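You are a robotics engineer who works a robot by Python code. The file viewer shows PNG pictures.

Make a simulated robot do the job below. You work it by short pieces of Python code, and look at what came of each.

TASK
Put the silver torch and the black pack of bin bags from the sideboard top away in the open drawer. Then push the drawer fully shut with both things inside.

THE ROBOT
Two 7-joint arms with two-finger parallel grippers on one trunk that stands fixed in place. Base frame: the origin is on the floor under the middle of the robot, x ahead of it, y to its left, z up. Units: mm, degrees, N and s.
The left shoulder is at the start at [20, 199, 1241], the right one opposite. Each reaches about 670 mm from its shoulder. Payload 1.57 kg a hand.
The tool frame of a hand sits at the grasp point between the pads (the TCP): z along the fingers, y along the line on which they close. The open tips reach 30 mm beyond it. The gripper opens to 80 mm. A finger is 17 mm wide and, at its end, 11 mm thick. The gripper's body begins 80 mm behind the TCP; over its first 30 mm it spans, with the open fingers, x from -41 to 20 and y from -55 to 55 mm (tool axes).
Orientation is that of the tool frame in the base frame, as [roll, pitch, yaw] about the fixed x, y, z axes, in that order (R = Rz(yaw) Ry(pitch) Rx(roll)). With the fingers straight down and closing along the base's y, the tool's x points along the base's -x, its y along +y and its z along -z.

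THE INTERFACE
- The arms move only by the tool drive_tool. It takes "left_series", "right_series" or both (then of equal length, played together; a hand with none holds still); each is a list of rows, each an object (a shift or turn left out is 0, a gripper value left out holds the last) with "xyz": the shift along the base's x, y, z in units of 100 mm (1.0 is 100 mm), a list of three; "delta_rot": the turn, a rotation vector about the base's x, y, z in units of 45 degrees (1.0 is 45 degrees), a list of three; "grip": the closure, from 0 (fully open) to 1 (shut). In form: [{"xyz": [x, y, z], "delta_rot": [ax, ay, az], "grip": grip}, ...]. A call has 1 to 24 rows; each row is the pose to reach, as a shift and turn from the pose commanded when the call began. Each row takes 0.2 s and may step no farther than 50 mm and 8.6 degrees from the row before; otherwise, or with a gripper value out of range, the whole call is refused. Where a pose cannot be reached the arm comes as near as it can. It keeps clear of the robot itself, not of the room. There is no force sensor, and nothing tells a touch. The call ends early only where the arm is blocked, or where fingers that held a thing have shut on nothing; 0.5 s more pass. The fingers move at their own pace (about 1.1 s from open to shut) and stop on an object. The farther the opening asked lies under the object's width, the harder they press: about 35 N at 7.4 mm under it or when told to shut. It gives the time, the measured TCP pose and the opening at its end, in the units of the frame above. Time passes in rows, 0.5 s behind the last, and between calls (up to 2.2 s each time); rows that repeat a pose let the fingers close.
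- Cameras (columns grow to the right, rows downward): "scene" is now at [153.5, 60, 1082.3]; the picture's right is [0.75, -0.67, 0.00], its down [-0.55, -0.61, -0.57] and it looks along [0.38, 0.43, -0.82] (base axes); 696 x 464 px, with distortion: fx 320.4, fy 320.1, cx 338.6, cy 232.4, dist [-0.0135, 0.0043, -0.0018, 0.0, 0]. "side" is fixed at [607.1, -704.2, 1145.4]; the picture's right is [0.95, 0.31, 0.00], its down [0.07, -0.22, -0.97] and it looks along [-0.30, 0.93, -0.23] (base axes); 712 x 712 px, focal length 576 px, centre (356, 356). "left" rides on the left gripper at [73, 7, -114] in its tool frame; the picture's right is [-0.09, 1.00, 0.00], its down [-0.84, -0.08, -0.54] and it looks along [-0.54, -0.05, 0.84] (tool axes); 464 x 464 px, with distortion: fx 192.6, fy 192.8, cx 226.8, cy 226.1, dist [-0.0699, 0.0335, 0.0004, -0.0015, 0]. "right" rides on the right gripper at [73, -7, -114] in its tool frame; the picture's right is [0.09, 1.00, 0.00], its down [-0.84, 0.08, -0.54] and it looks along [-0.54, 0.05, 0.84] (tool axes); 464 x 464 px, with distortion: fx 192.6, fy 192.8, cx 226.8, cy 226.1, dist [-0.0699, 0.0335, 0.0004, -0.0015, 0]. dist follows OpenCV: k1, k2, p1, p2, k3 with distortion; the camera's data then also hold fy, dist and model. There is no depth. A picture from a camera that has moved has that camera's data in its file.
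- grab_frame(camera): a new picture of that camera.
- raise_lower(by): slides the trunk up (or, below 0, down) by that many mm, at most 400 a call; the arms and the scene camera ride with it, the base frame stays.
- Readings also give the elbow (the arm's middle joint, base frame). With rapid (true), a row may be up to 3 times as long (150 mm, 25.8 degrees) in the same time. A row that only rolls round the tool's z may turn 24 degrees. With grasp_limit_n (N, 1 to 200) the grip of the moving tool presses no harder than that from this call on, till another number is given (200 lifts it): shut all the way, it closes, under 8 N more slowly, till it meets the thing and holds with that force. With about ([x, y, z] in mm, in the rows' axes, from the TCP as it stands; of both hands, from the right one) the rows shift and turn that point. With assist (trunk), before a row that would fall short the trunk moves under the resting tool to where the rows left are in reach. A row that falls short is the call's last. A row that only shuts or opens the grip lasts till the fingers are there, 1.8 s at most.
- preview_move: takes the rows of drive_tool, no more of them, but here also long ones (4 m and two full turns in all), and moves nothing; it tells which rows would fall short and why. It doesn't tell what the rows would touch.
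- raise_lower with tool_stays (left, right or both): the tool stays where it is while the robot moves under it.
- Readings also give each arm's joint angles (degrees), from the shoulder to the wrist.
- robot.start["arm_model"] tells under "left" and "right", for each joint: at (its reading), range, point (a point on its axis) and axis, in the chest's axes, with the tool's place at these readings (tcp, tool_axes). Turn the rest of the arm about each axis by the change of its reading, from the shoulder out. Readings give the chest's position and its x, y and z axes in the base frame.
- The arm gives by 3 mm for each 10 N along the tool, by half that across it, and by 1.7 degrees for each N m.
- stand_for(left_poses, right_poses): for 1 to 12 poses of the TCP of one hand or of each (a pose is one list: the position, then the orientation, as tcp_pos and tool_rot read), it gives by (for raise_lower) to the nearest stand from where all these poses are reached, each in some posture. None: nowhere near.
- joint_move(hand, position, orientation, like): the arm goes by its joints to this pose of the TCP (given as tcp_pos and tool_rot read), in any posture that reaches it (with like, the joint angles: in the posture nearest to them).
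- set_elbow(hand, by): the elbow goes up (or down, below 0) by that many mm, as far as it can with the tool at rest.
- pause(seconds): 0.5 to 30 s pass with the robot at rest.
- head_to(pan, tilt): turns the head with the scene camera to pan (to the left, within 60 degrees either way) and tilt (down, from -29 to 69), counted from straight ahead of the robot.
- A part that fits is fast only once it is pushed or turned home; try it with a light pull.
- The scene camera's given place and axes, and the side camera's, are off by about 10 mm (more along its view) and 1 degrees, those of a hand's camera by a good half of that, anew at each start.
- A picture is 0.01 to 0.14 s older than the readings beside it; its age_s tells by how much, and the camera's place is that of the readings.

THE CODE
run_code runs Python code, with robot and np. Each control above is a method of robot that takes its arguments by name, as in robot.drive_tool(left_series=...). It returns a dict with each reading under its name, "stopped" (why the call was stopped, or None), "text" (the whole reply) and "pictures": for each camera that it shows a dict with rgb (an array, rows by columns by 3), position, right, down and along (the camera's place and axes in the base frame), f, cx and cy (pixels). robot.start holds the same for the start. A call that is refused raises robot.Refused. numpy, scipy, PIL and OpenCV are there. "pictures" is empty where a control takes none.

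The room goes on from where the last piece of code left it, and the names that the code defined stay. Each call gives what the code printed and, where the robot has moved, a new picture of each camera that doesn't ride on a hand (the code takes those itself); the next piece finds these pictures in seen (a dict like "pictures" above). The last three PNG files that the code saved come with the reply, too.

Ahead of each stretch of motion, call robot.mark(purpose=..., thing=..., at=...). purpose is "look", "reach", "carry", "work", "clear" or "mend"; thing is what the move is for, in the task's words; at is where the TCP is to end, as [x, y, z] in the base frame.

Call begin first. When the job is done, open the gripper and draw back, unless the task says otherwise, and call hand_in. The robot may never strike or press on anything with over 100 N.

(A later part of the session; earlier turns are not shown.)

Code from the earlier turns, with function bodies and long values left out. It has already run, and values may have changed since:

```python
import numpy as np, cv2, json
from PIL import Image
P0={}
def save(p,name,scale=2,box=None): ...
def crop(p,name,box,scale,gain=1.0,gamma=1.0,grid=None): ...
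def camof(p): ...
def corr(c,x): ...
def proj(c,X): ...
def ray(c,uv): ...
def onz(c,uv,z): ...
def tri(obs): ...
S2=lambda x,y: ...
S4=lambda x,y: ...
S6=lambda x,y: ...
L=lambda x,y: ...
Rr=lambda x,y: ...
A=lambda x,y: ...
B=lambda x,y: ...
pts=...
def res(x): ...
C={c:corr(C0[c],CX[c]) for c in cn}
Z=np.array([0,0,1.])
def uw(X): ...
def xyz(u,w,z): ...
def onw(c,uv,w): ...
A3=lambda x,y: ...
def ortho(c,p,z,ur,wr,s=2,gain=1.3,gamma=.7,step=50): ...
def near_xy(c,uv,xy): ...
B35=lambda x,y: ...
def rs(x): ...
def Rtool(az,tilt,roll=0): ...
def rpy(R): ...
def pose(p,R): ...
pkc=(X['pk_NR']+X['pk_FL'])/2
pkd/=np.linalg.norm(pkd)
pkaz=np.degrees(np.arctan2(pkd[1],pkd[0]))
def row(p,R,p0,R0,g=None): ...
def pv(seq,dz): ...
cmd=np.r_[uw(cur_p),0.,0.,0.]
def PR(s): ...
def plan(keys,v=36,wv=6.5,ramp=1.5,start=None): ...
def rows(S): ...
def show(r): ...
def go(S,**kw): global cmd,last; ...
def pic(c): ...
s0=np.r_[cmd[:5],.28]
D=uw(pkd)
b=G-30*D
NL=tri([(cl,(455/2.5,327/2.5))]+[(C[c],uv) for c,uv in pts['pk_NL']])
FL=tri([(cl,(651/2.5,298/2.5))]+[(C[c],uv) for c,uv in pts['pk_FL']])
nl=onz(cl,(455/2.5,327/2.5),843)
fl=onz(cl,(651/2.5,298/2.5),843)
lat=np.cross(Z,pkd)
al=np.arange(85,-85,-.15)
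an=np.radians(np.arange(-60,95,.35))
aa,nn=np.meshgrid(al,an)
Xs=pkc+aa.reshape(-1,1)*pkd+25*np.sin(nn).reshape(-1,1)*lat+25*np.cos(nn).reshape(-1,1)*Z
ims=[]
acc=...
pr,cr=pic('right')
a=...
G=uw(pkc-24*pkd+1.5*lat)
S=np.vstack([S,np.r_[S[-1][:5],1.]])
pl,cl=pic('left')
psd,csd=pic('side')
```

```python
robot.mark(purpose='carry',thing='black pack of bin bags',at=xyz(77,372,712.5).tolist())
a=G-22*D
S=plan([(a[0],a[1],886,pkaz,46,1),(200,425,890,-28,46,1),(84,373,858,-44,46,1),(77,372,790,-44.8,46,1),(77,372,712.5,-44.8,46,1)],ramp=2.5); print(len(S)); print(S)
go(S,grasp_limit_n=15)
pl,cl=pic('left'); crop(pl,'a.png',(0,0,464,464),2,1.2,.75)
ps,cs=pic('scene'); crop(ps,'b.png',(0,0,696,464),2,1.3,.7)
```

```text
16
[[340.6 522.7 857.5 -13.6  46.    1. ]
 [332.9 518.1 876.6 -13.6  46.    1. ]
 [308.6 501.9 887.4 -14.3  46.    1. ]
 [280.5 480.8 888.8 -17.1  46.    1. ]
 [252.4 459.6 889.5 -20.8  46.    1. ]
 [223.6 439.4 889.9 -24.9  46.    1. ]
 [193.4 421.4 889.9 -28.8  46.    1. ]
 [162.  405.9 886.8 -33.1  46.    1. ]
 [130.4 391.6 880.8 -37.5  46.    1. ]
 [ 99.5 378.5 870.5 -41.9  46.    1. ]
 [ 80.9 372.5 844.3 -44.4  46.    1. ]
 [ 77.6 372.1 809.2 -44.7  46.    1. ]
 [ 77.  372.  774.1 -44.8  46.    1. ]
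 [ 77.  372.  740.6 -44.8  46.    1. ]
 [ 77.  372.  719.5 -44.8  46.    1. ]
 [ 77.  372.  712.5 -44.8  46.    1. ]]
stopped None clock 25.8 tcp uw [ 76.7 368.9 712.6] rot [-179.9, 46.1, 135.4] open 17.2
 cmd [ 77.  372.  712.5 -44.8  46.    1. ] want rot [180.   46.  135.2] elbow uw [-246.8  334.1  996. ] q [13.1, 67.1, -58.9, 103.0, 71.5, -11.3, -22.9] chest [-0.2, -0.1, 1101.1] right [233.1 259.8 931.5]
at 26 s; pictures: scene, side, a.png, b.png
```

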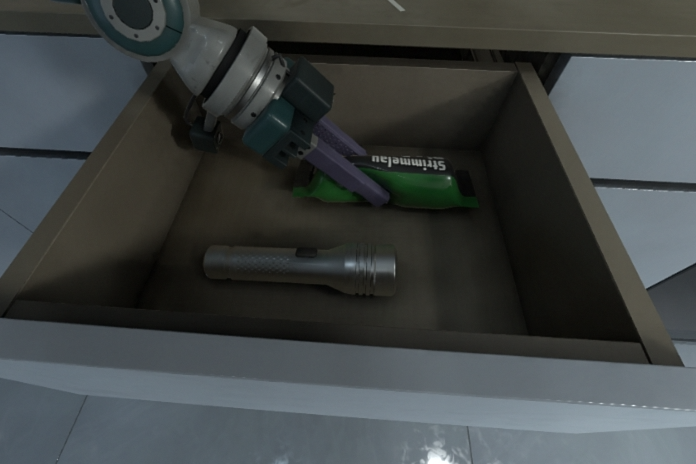

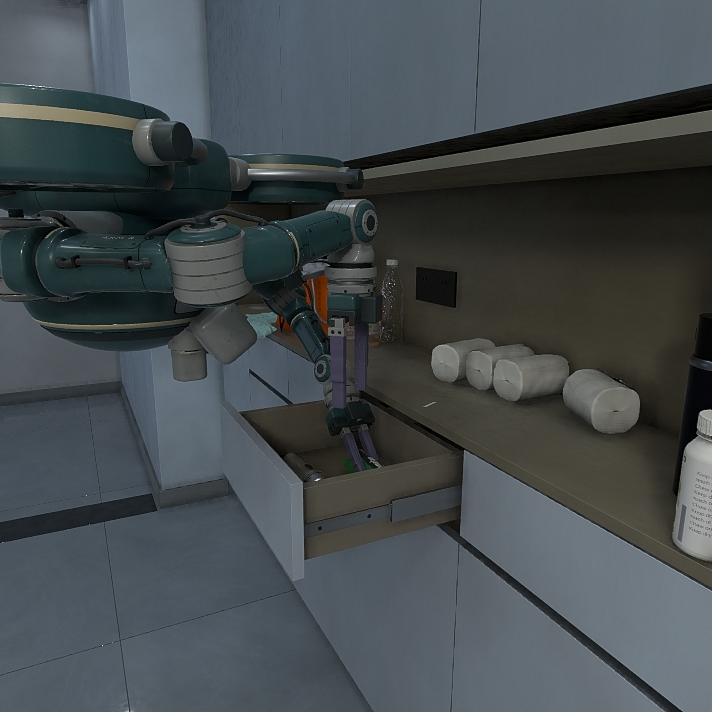

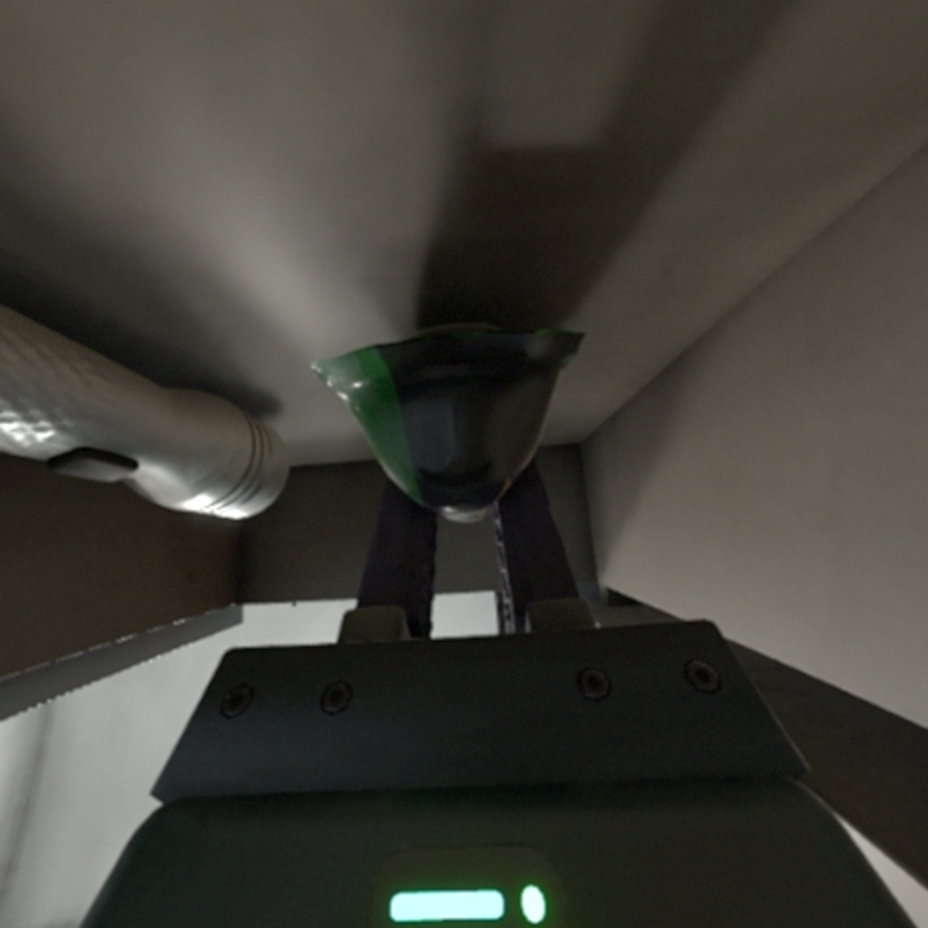

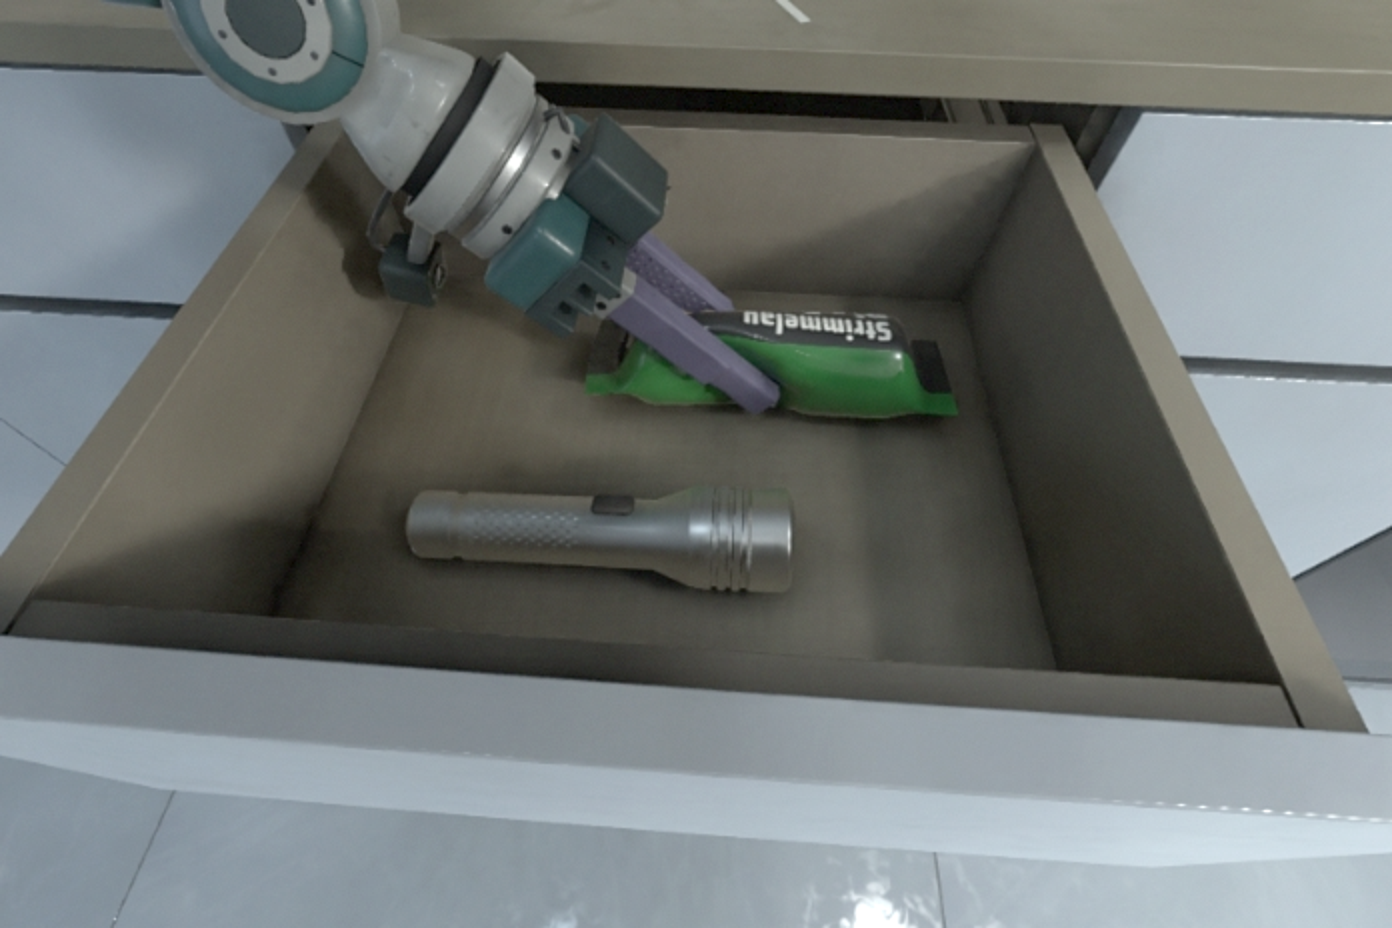

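```python
robot.mark(purpose='clear',thing='black pack of bin bags',at=xyz(77,372,867).tolist())
go(np.array([np.r_[cmd[:5],0.0]]))
r=robot.raise_lower(by=155); cmd[2]+=155; show(r)
ps,cs=pic('scene'); crop(ps,'b.png',(0,0,696,464),2,1.3,.7)
for u in (0,20,40):
  for t0 in (15,25):
    S=plan([(u+15,235,855,5,28,0),(u,125,835,38,t0,0),(u,122,772,45.2,t0,0)])
    S2_=np.vstack([S,[u,430,772,45.2,25,0]])
    print(u,t0,len(S),robot.preview_move(left_series=rows(S2_))['text'][:200])
```

```text
stopped None clock 27.4 tcp uw [ 76.9 368.9 712.7] rot [-180.0, 46.2, 135.3] open 80.1
 cmd [ 77.  372.  712.5 -44.8  46.    0. ] want rot [180.   46.  135.2] elbow uw [-246.8  334.1  996. ] q [13.1, 67.1, -58.9, 103.0, 71.5, -11.2, -22.9] chest [-0.1, -0.0, 1101.1] right [233.2 259.9 931.5]
stopped None clock 29.9 tcp uw [ 77.6 369.1 865.2] rot [-179.9, 46.2, 135.4] open 80.1
 cmd [ 77.  372.  867.5 -44.8  46.    0. ] want rot [180.   46.  135.2] elbow uw [-246.3  331.3 1147.2] q [13.6, 67.1, -59.7, 102.9, 71.2, -10.9, -22.5] chest [0.5, 0.4, 1254.1] right [ 232.7  260.1 1086.5]
0 15 17 every row is in reach
0 25 17 every row is in reach
20 15 17 every row is in reach
20 25 17 every row is in reach
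40 15 17 left hand would fall short: row 13, 14 (row 13: the arm would meet the robot's body; short by 12.0 mm and 4.0 degrees; another posture of the arm reaches the last pose; with assist the robot looks for
40 25 17 every row is in reach
at 30 s; pictures: scene, side, b.png
```

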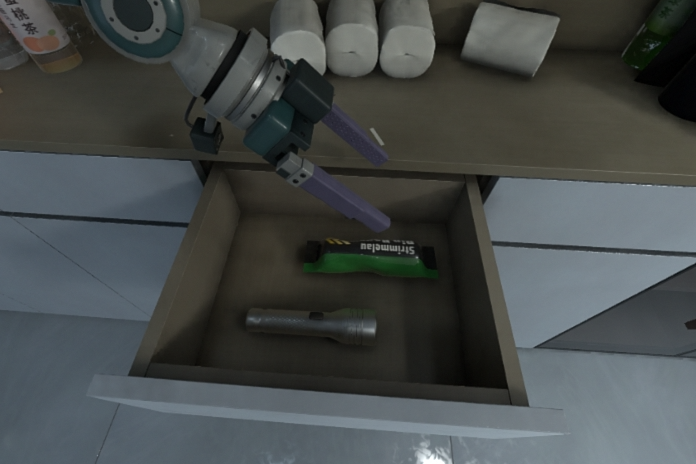

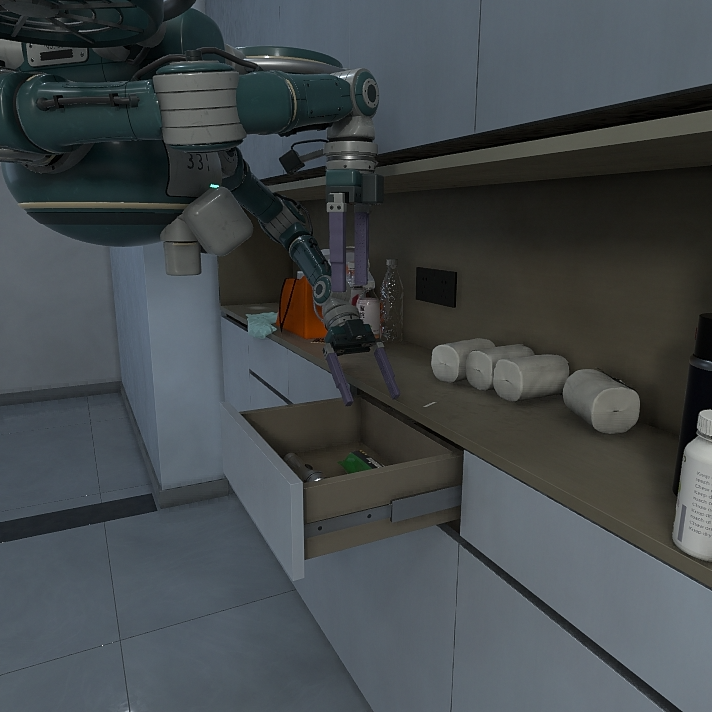

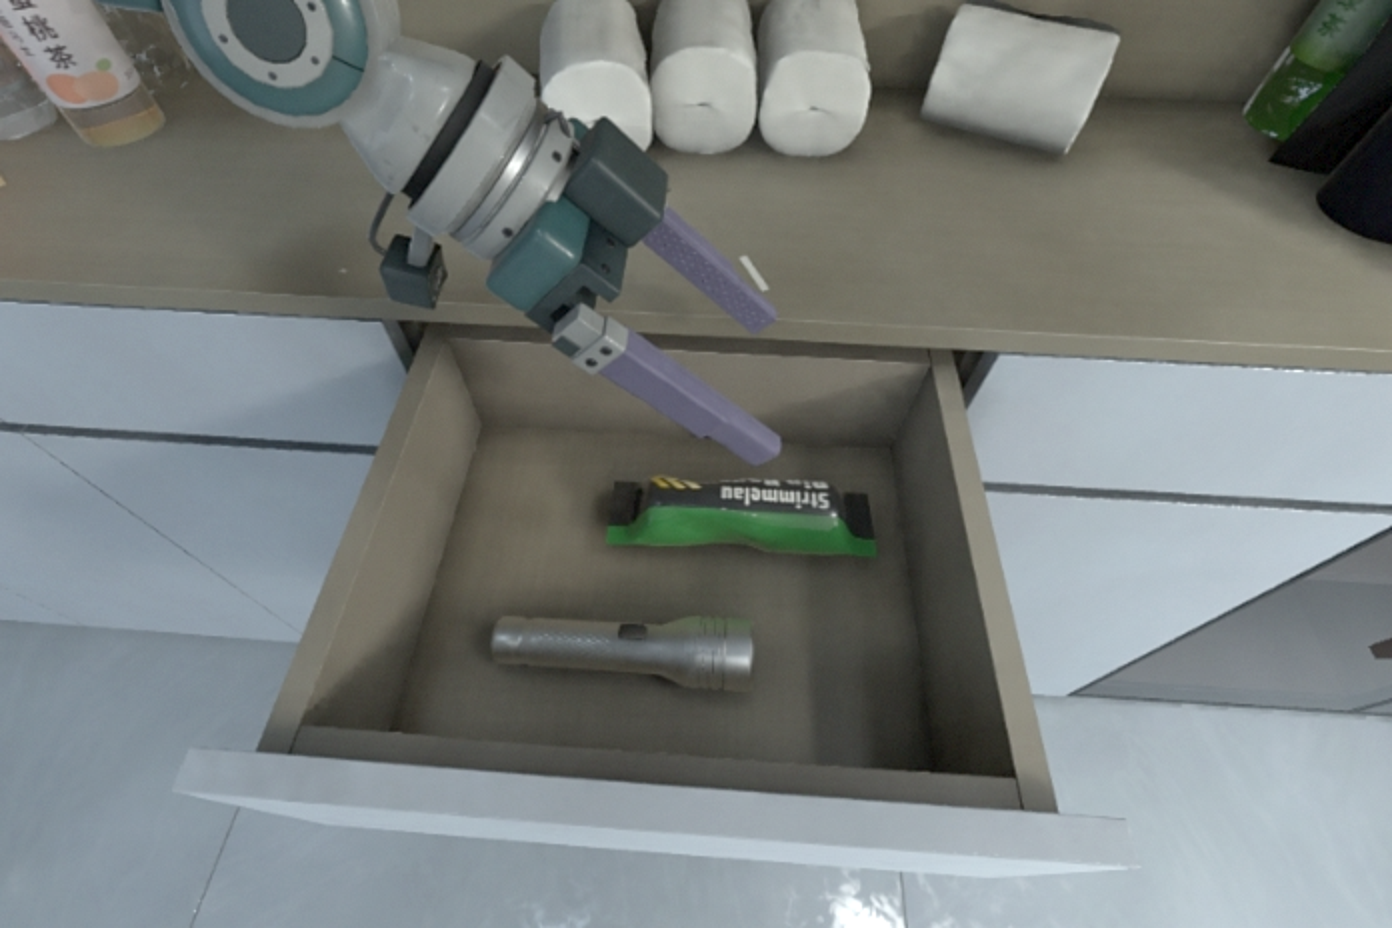

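```python
S=plan([(35,235,858,5,28,0),(20,125,838,38,25,0),(20,124,772,45.2,25,0)])
def tips(s):
    p,R=PR(s); return np.array([uw(p+R@[x,y,30]) for x in (-8.5,8.5) for y in (-51,-40,40,51)])
F=np.vstack([cmd,S]); F=np.vstack([np.linspace(a,b,6) for a,b in zip(F[:-1],F[1:])])
T=np.vstack([tips(s) for s in F]); d=np.hypot(np.maximum(167-T[:,1],0),np.maximum(T[:,2]-798,0)); print('clearance',d.min())
if d.min()>12:
    robot.mark(purpose='reach',thing='drawer',at=xyz(20,124,772).tolist())
    go(S)
    pl,cl=pic('left'); crop(pl,'a.png',(0,0,464,464),2,1.2,.75)
```

```text
clearance 16.982417454391054
stopped None clock 33.9 tcp uw [ 19.2 121.6 772.3] rot [179.9, 24.8, -134.7] open 80.1
 cmd [ 20.  124.  772.   45.2  25.    0. ] want rot [-180.    25.  -134.8] elbow uw [-178.9   29.1 1057.1] q [-37.4, -8.1, -39.1, 94.7, -56.4, -70.7, 94.7] chest [0.2, -0.5, 1255.3] right [ 232.6  260.2 1087. ]
at 34 s; pictures: scene, side, a.png
```

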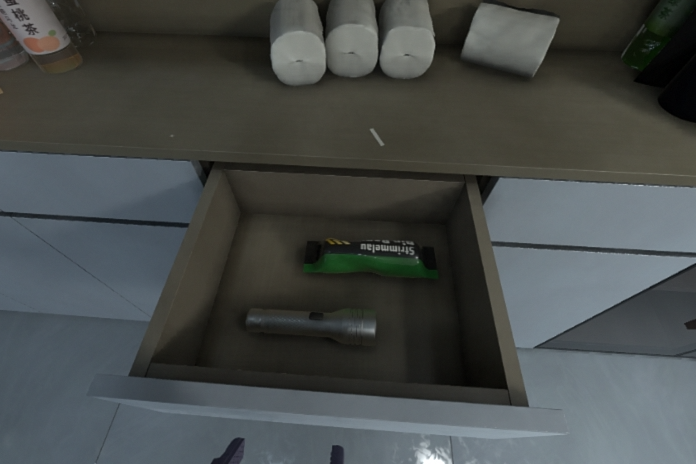

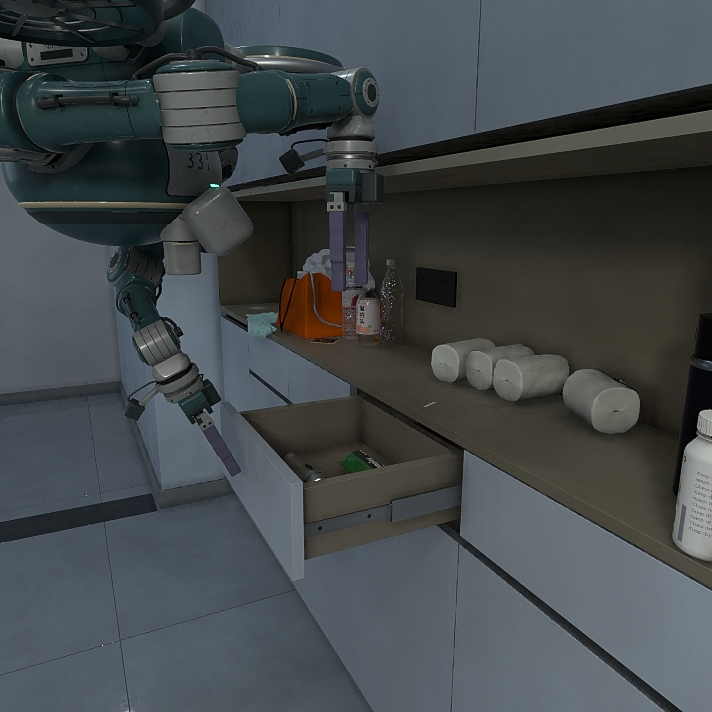

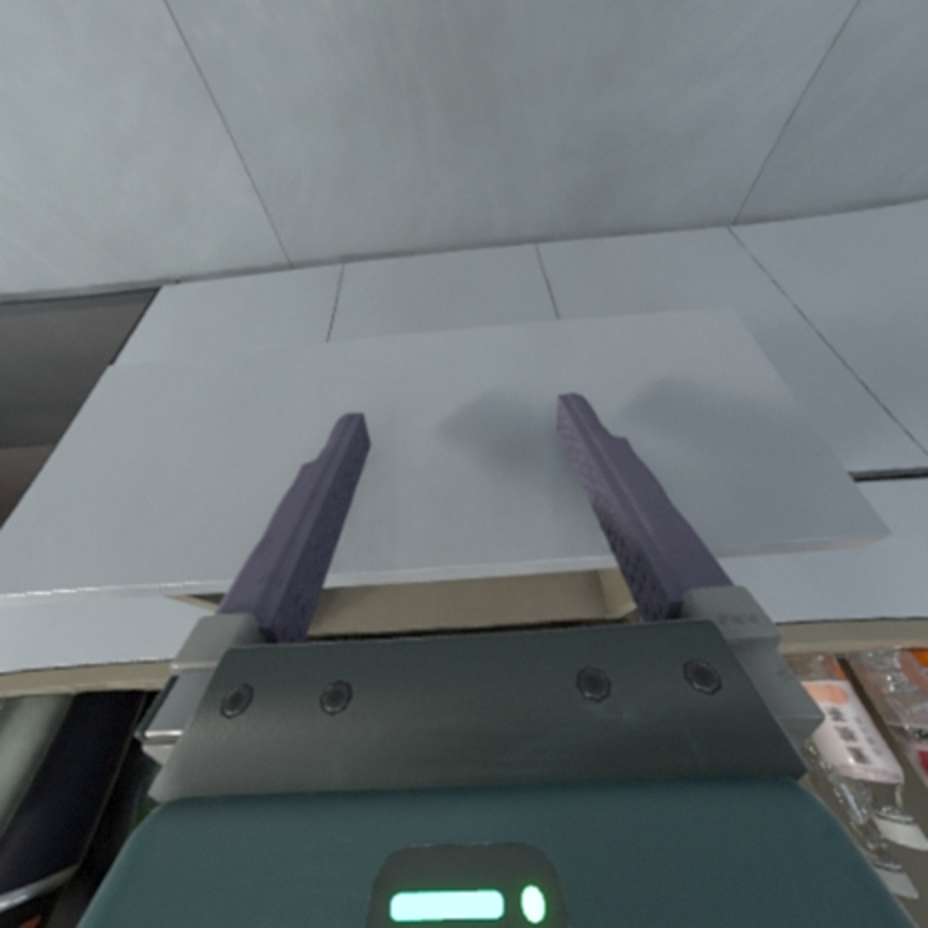

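```python
robot.mark(purpose='work',thing='drawer',at=xyz(20,430,772).tolist())
S=plan([(20,429,772,45.2,25,0)],v=15.5,ramp=4); print(len(S))
go(S)
pl,cl=pic('left'); crop(pl,'a.png',(0,0,464,464),2,1.2,.75)
ps,cs=pic('scene'); crop(ps,'b.png',(140,120,560,300),3.5,1.3,.7)
psd,csd=pic('side'); crop(psd,'c.png',(310,350,530,580),6,1.3,.8)
```

```text
24
stopped None clock 39.0 tcp uw [ 20.6 424.6 771.7] rot [179.8, 24.6, -135.1] open 80.0
 cmd [ 20.  429.  772.   45.2  25.    0. ] want rot [-180.    25.  -134.8] elbow uw [-147.6  204.7 1020.8] q [-1.5, 13.2, -9.5, 84.8, -8.4, -67.4, 59.0] chest [-0.2, -0.8, 1255.4] right [ 232.5  259.6 1086.7]
at 40 s; pictures: scene, side, a.png, b.png, c.png
```

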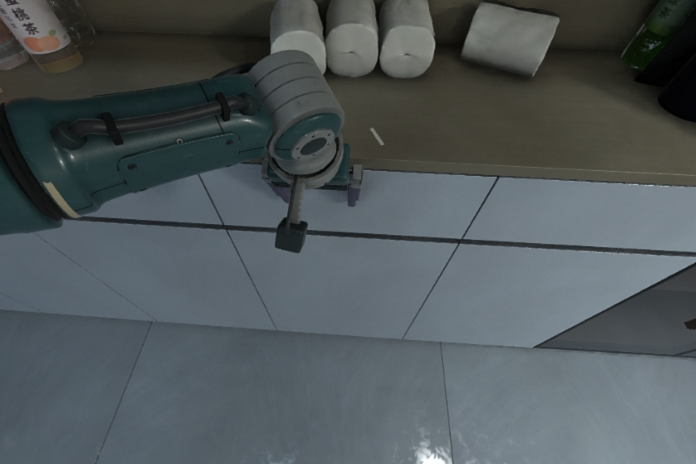

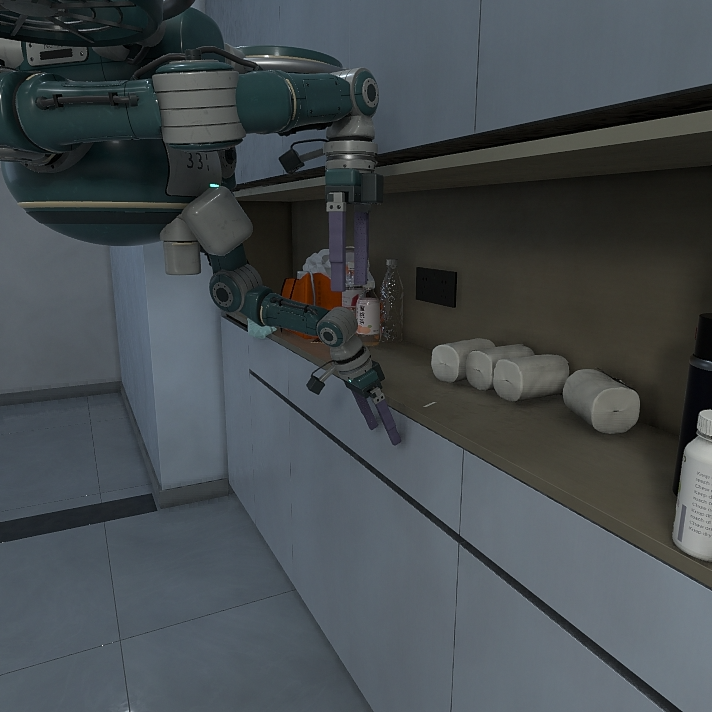

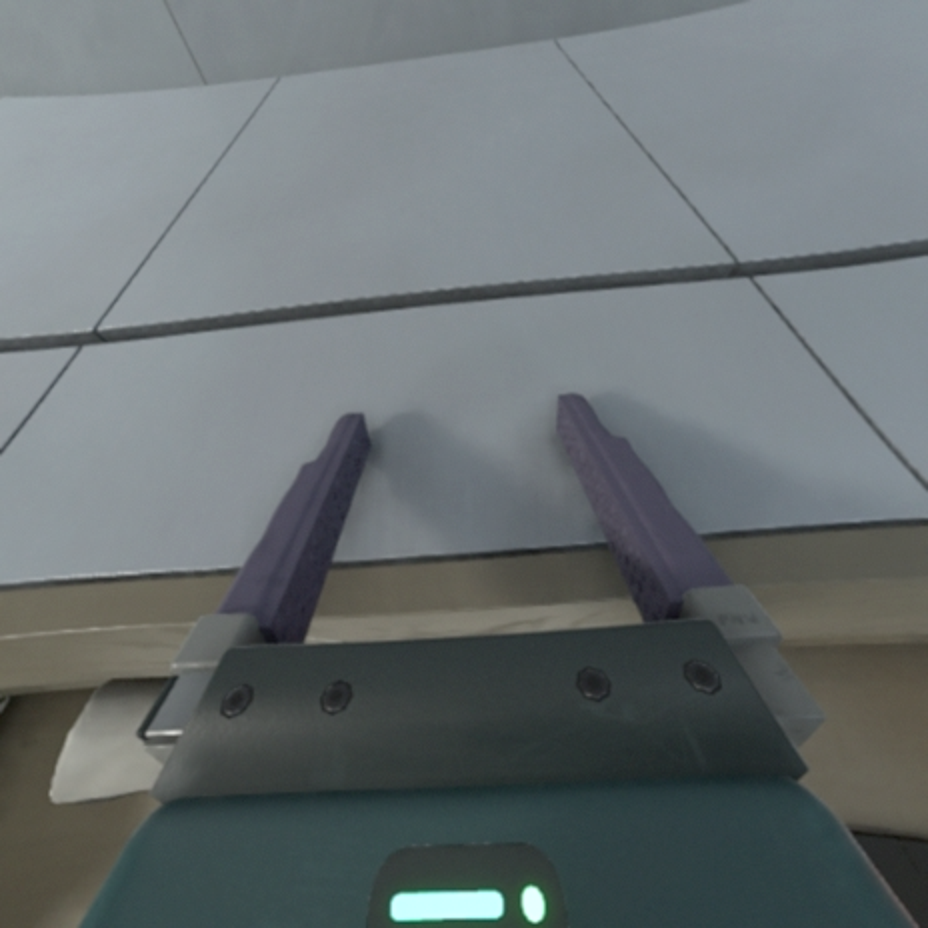

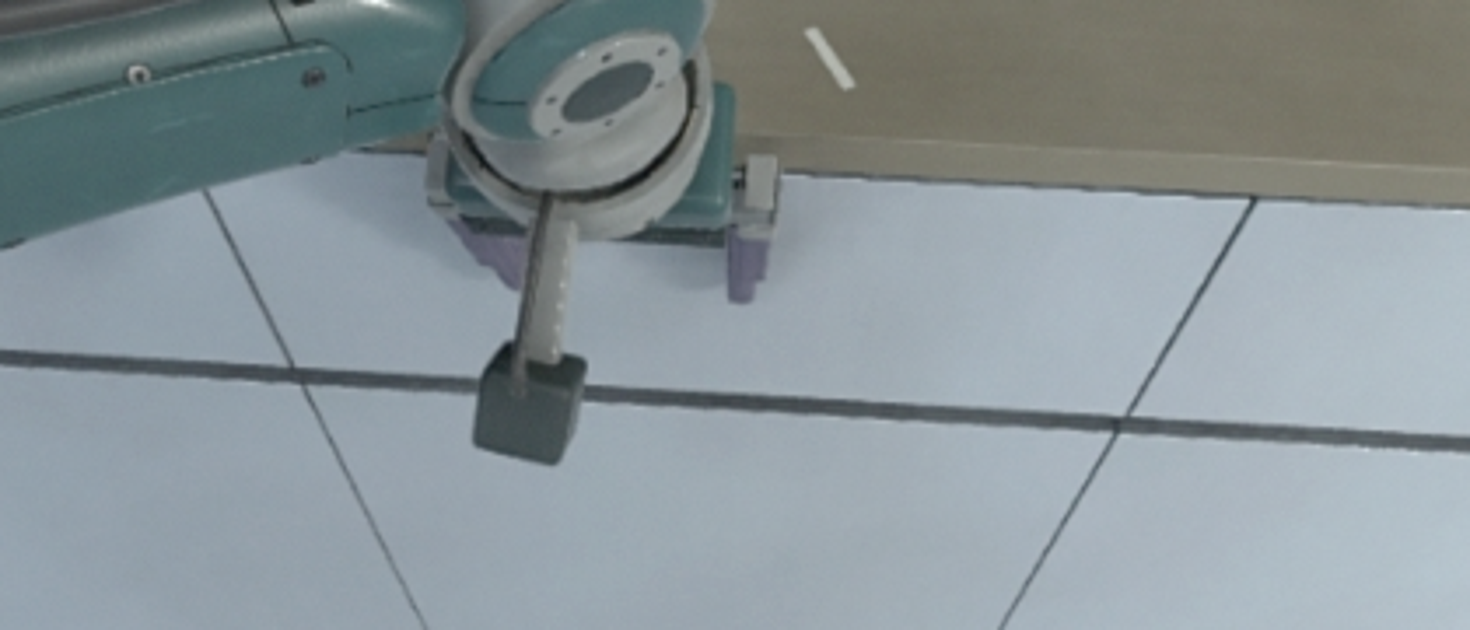

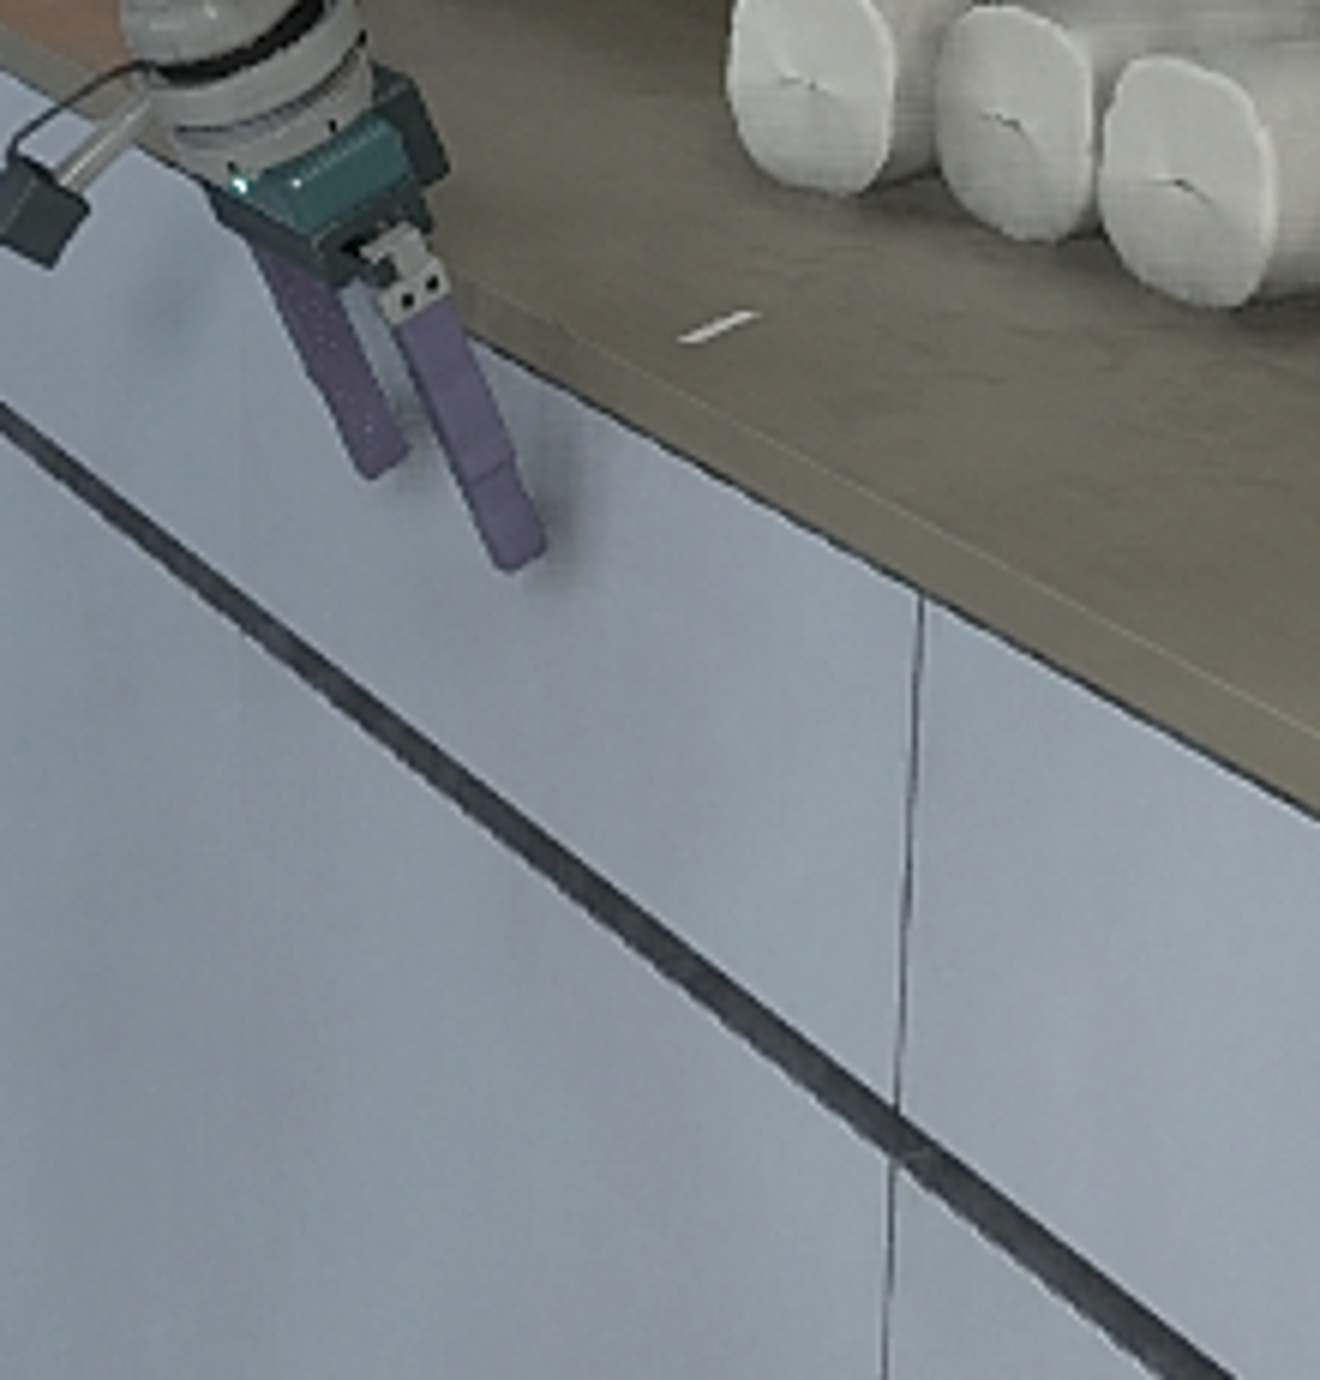

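```python
robot.mark(purpose='clear',thing='drawer',at=xyz(15,325,810).tolist())
go(plan([(15,325,810,45.2,25,0)],v=30))
ps,cs=pic('scene'); crop(ps,'b.png',(0,0,696,464),2,1.3,.7)
psd,csd=pic('side'); crop(psd,'c.png',(310,350,530,580),6,1.3,.8)
a0=np.asarray(P0['side']['rgb']).astype(np.uint8)[230:600,210:712]; a1=np.asarray(psd['rgb']).astype(np.uint8)[230:600,210:712]
Image.fromarray(cv2.resize(np.vstack([a0,a1]),None,fx=2,fy=2,interpolation=cv2.INTER_CUBIC)).save('a.png')
```

```text
stopped None clock 41.3 tcp uw [ 14.3 321.5 811. ] rot [179.9, 25.0, -134.8] open 80.1
 cmd [ 15.  325.  810.   45.2  25.    0. ] want rot [-180.    25.  -134.8] elbow uw [-181.8  134.6 1023.5] q [-19.2, 8.1, -17.0, 111.5, -20.9, -80.2, 65.8] chest [0.2, -0.5, 1255.5] right [ 232.6  260.1 1087. ]
at 41 s; pictures: scene, side, b.png, c.png, a.png
```

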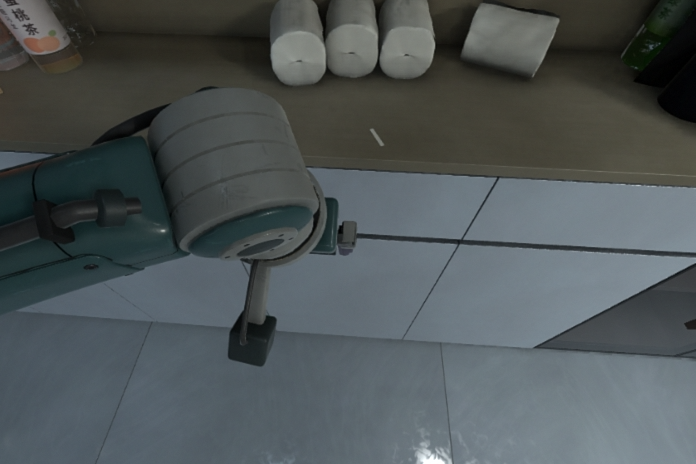

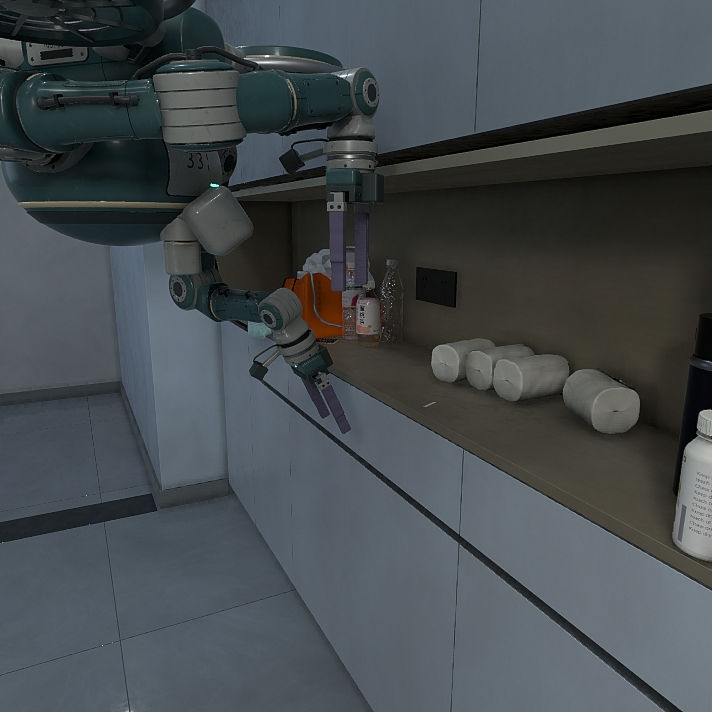

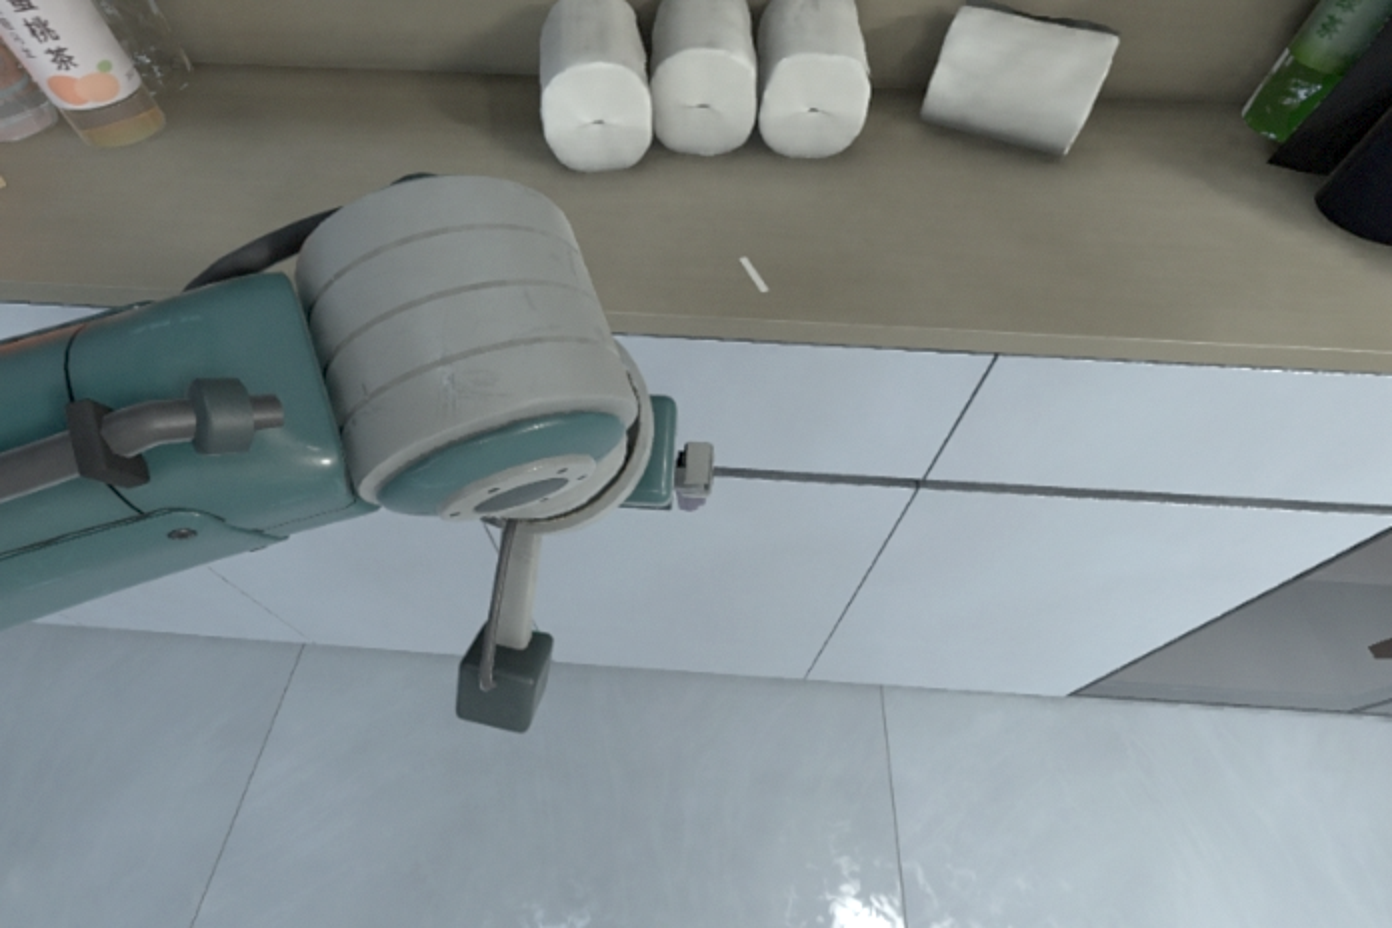

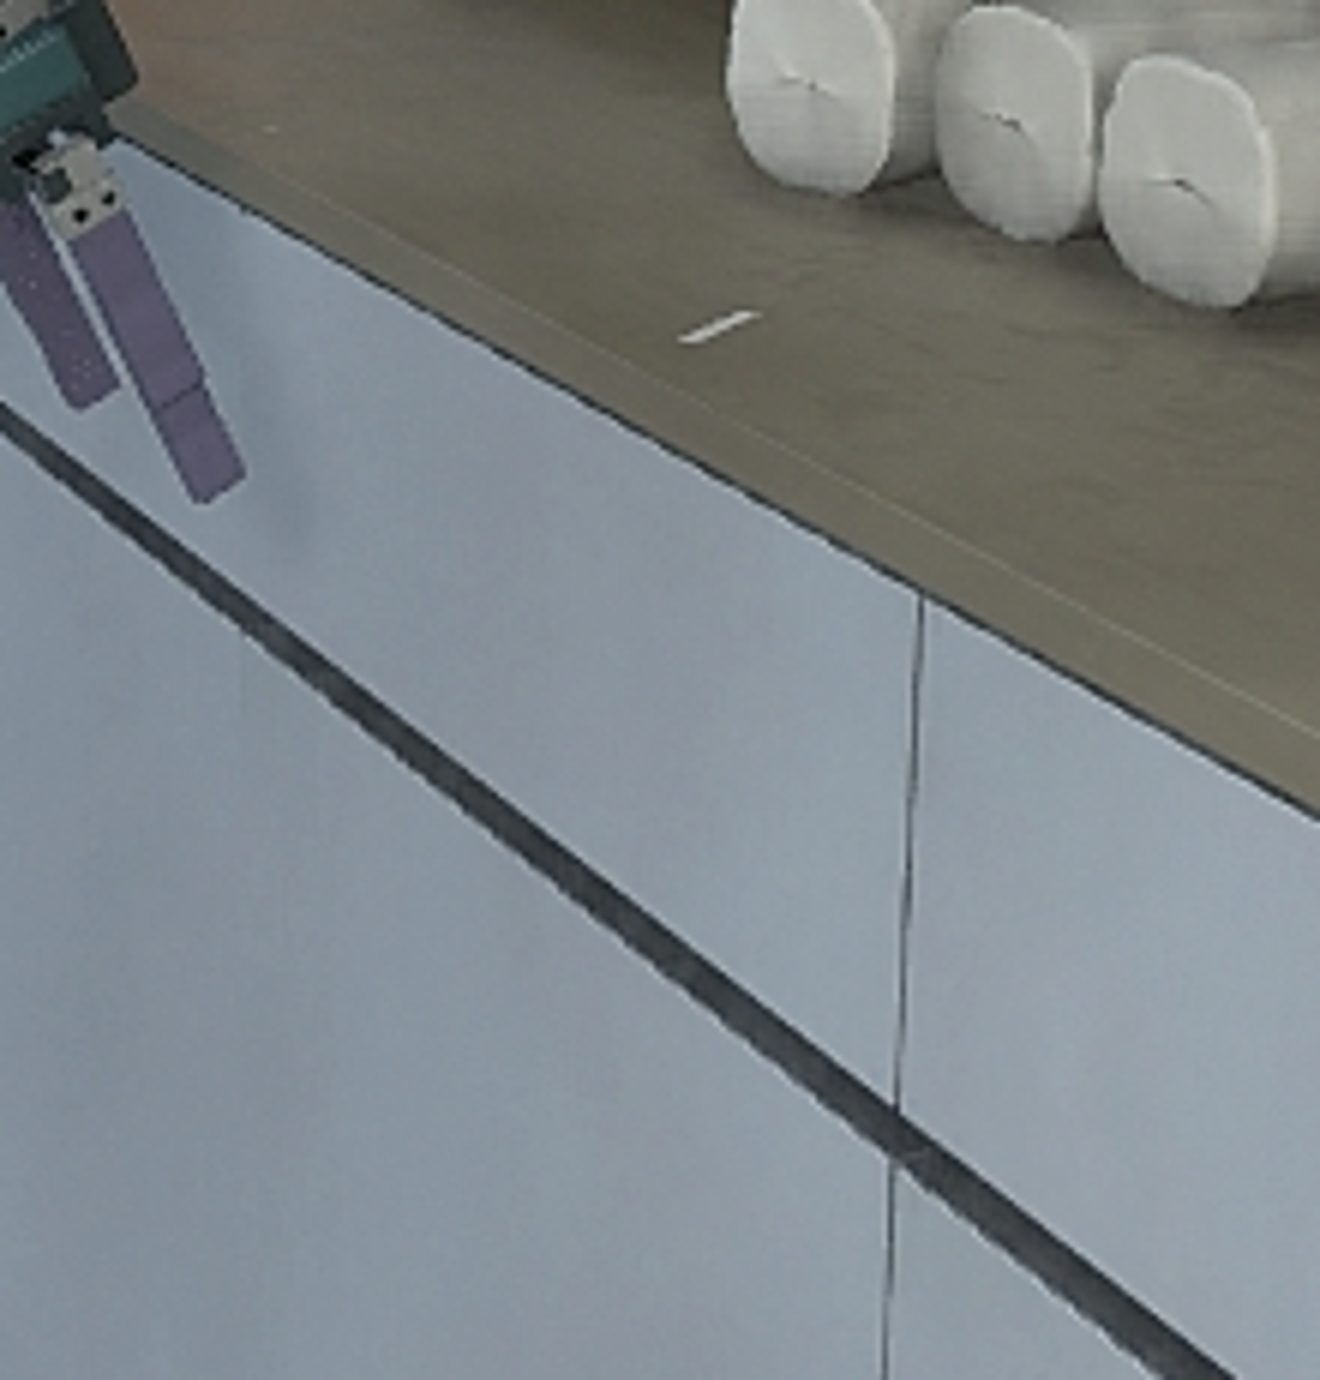

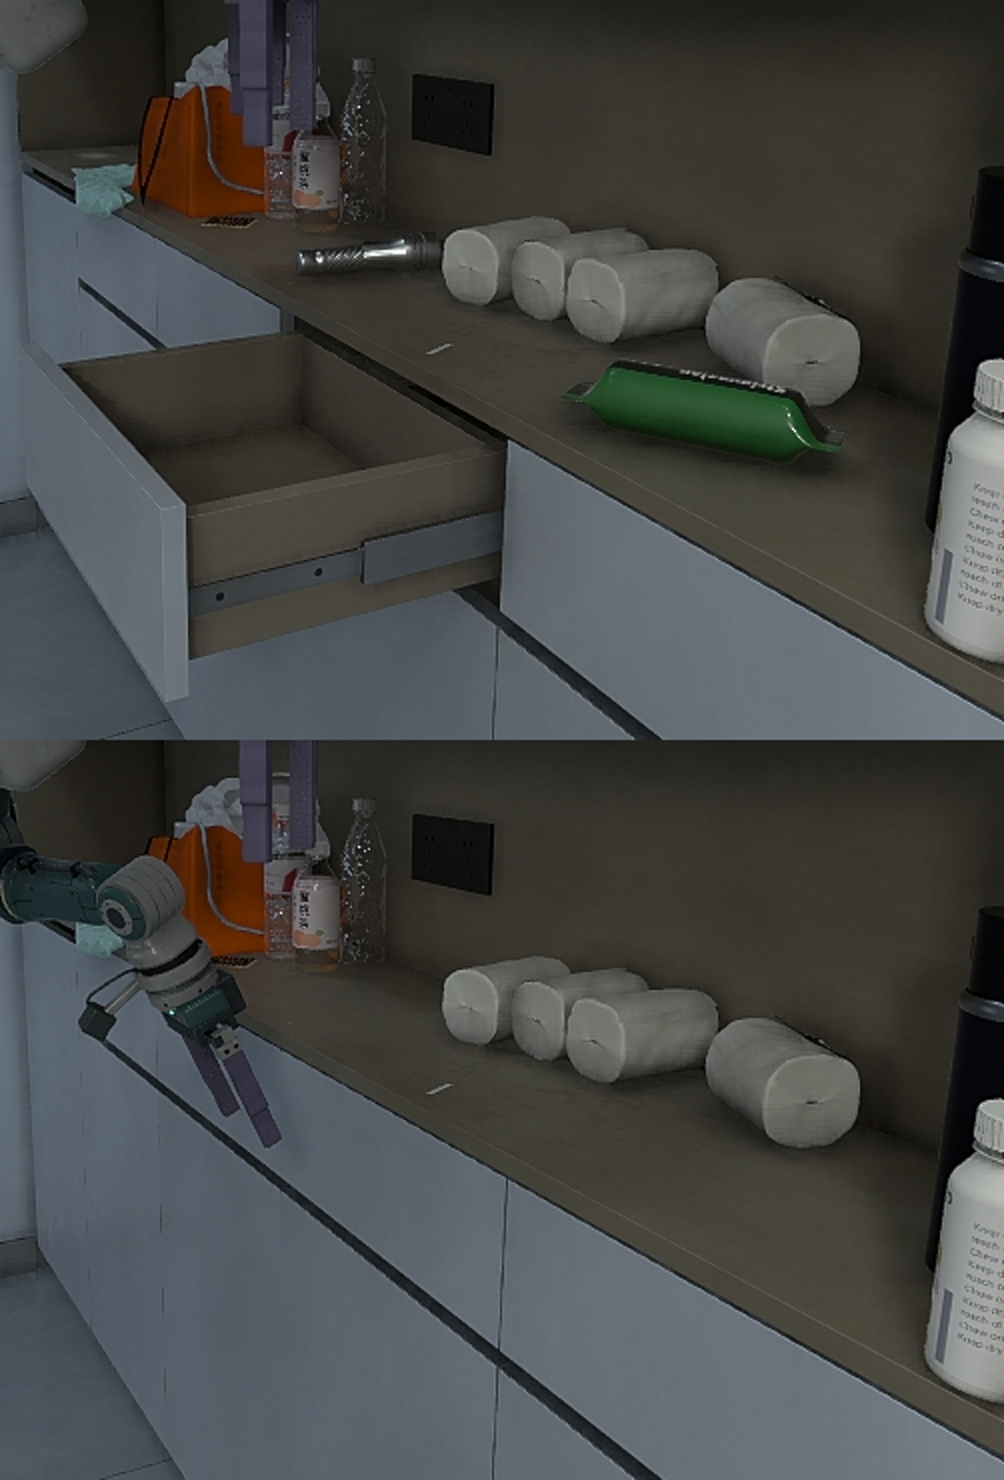

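Request:
hand_in()

```text
Handed in.
```

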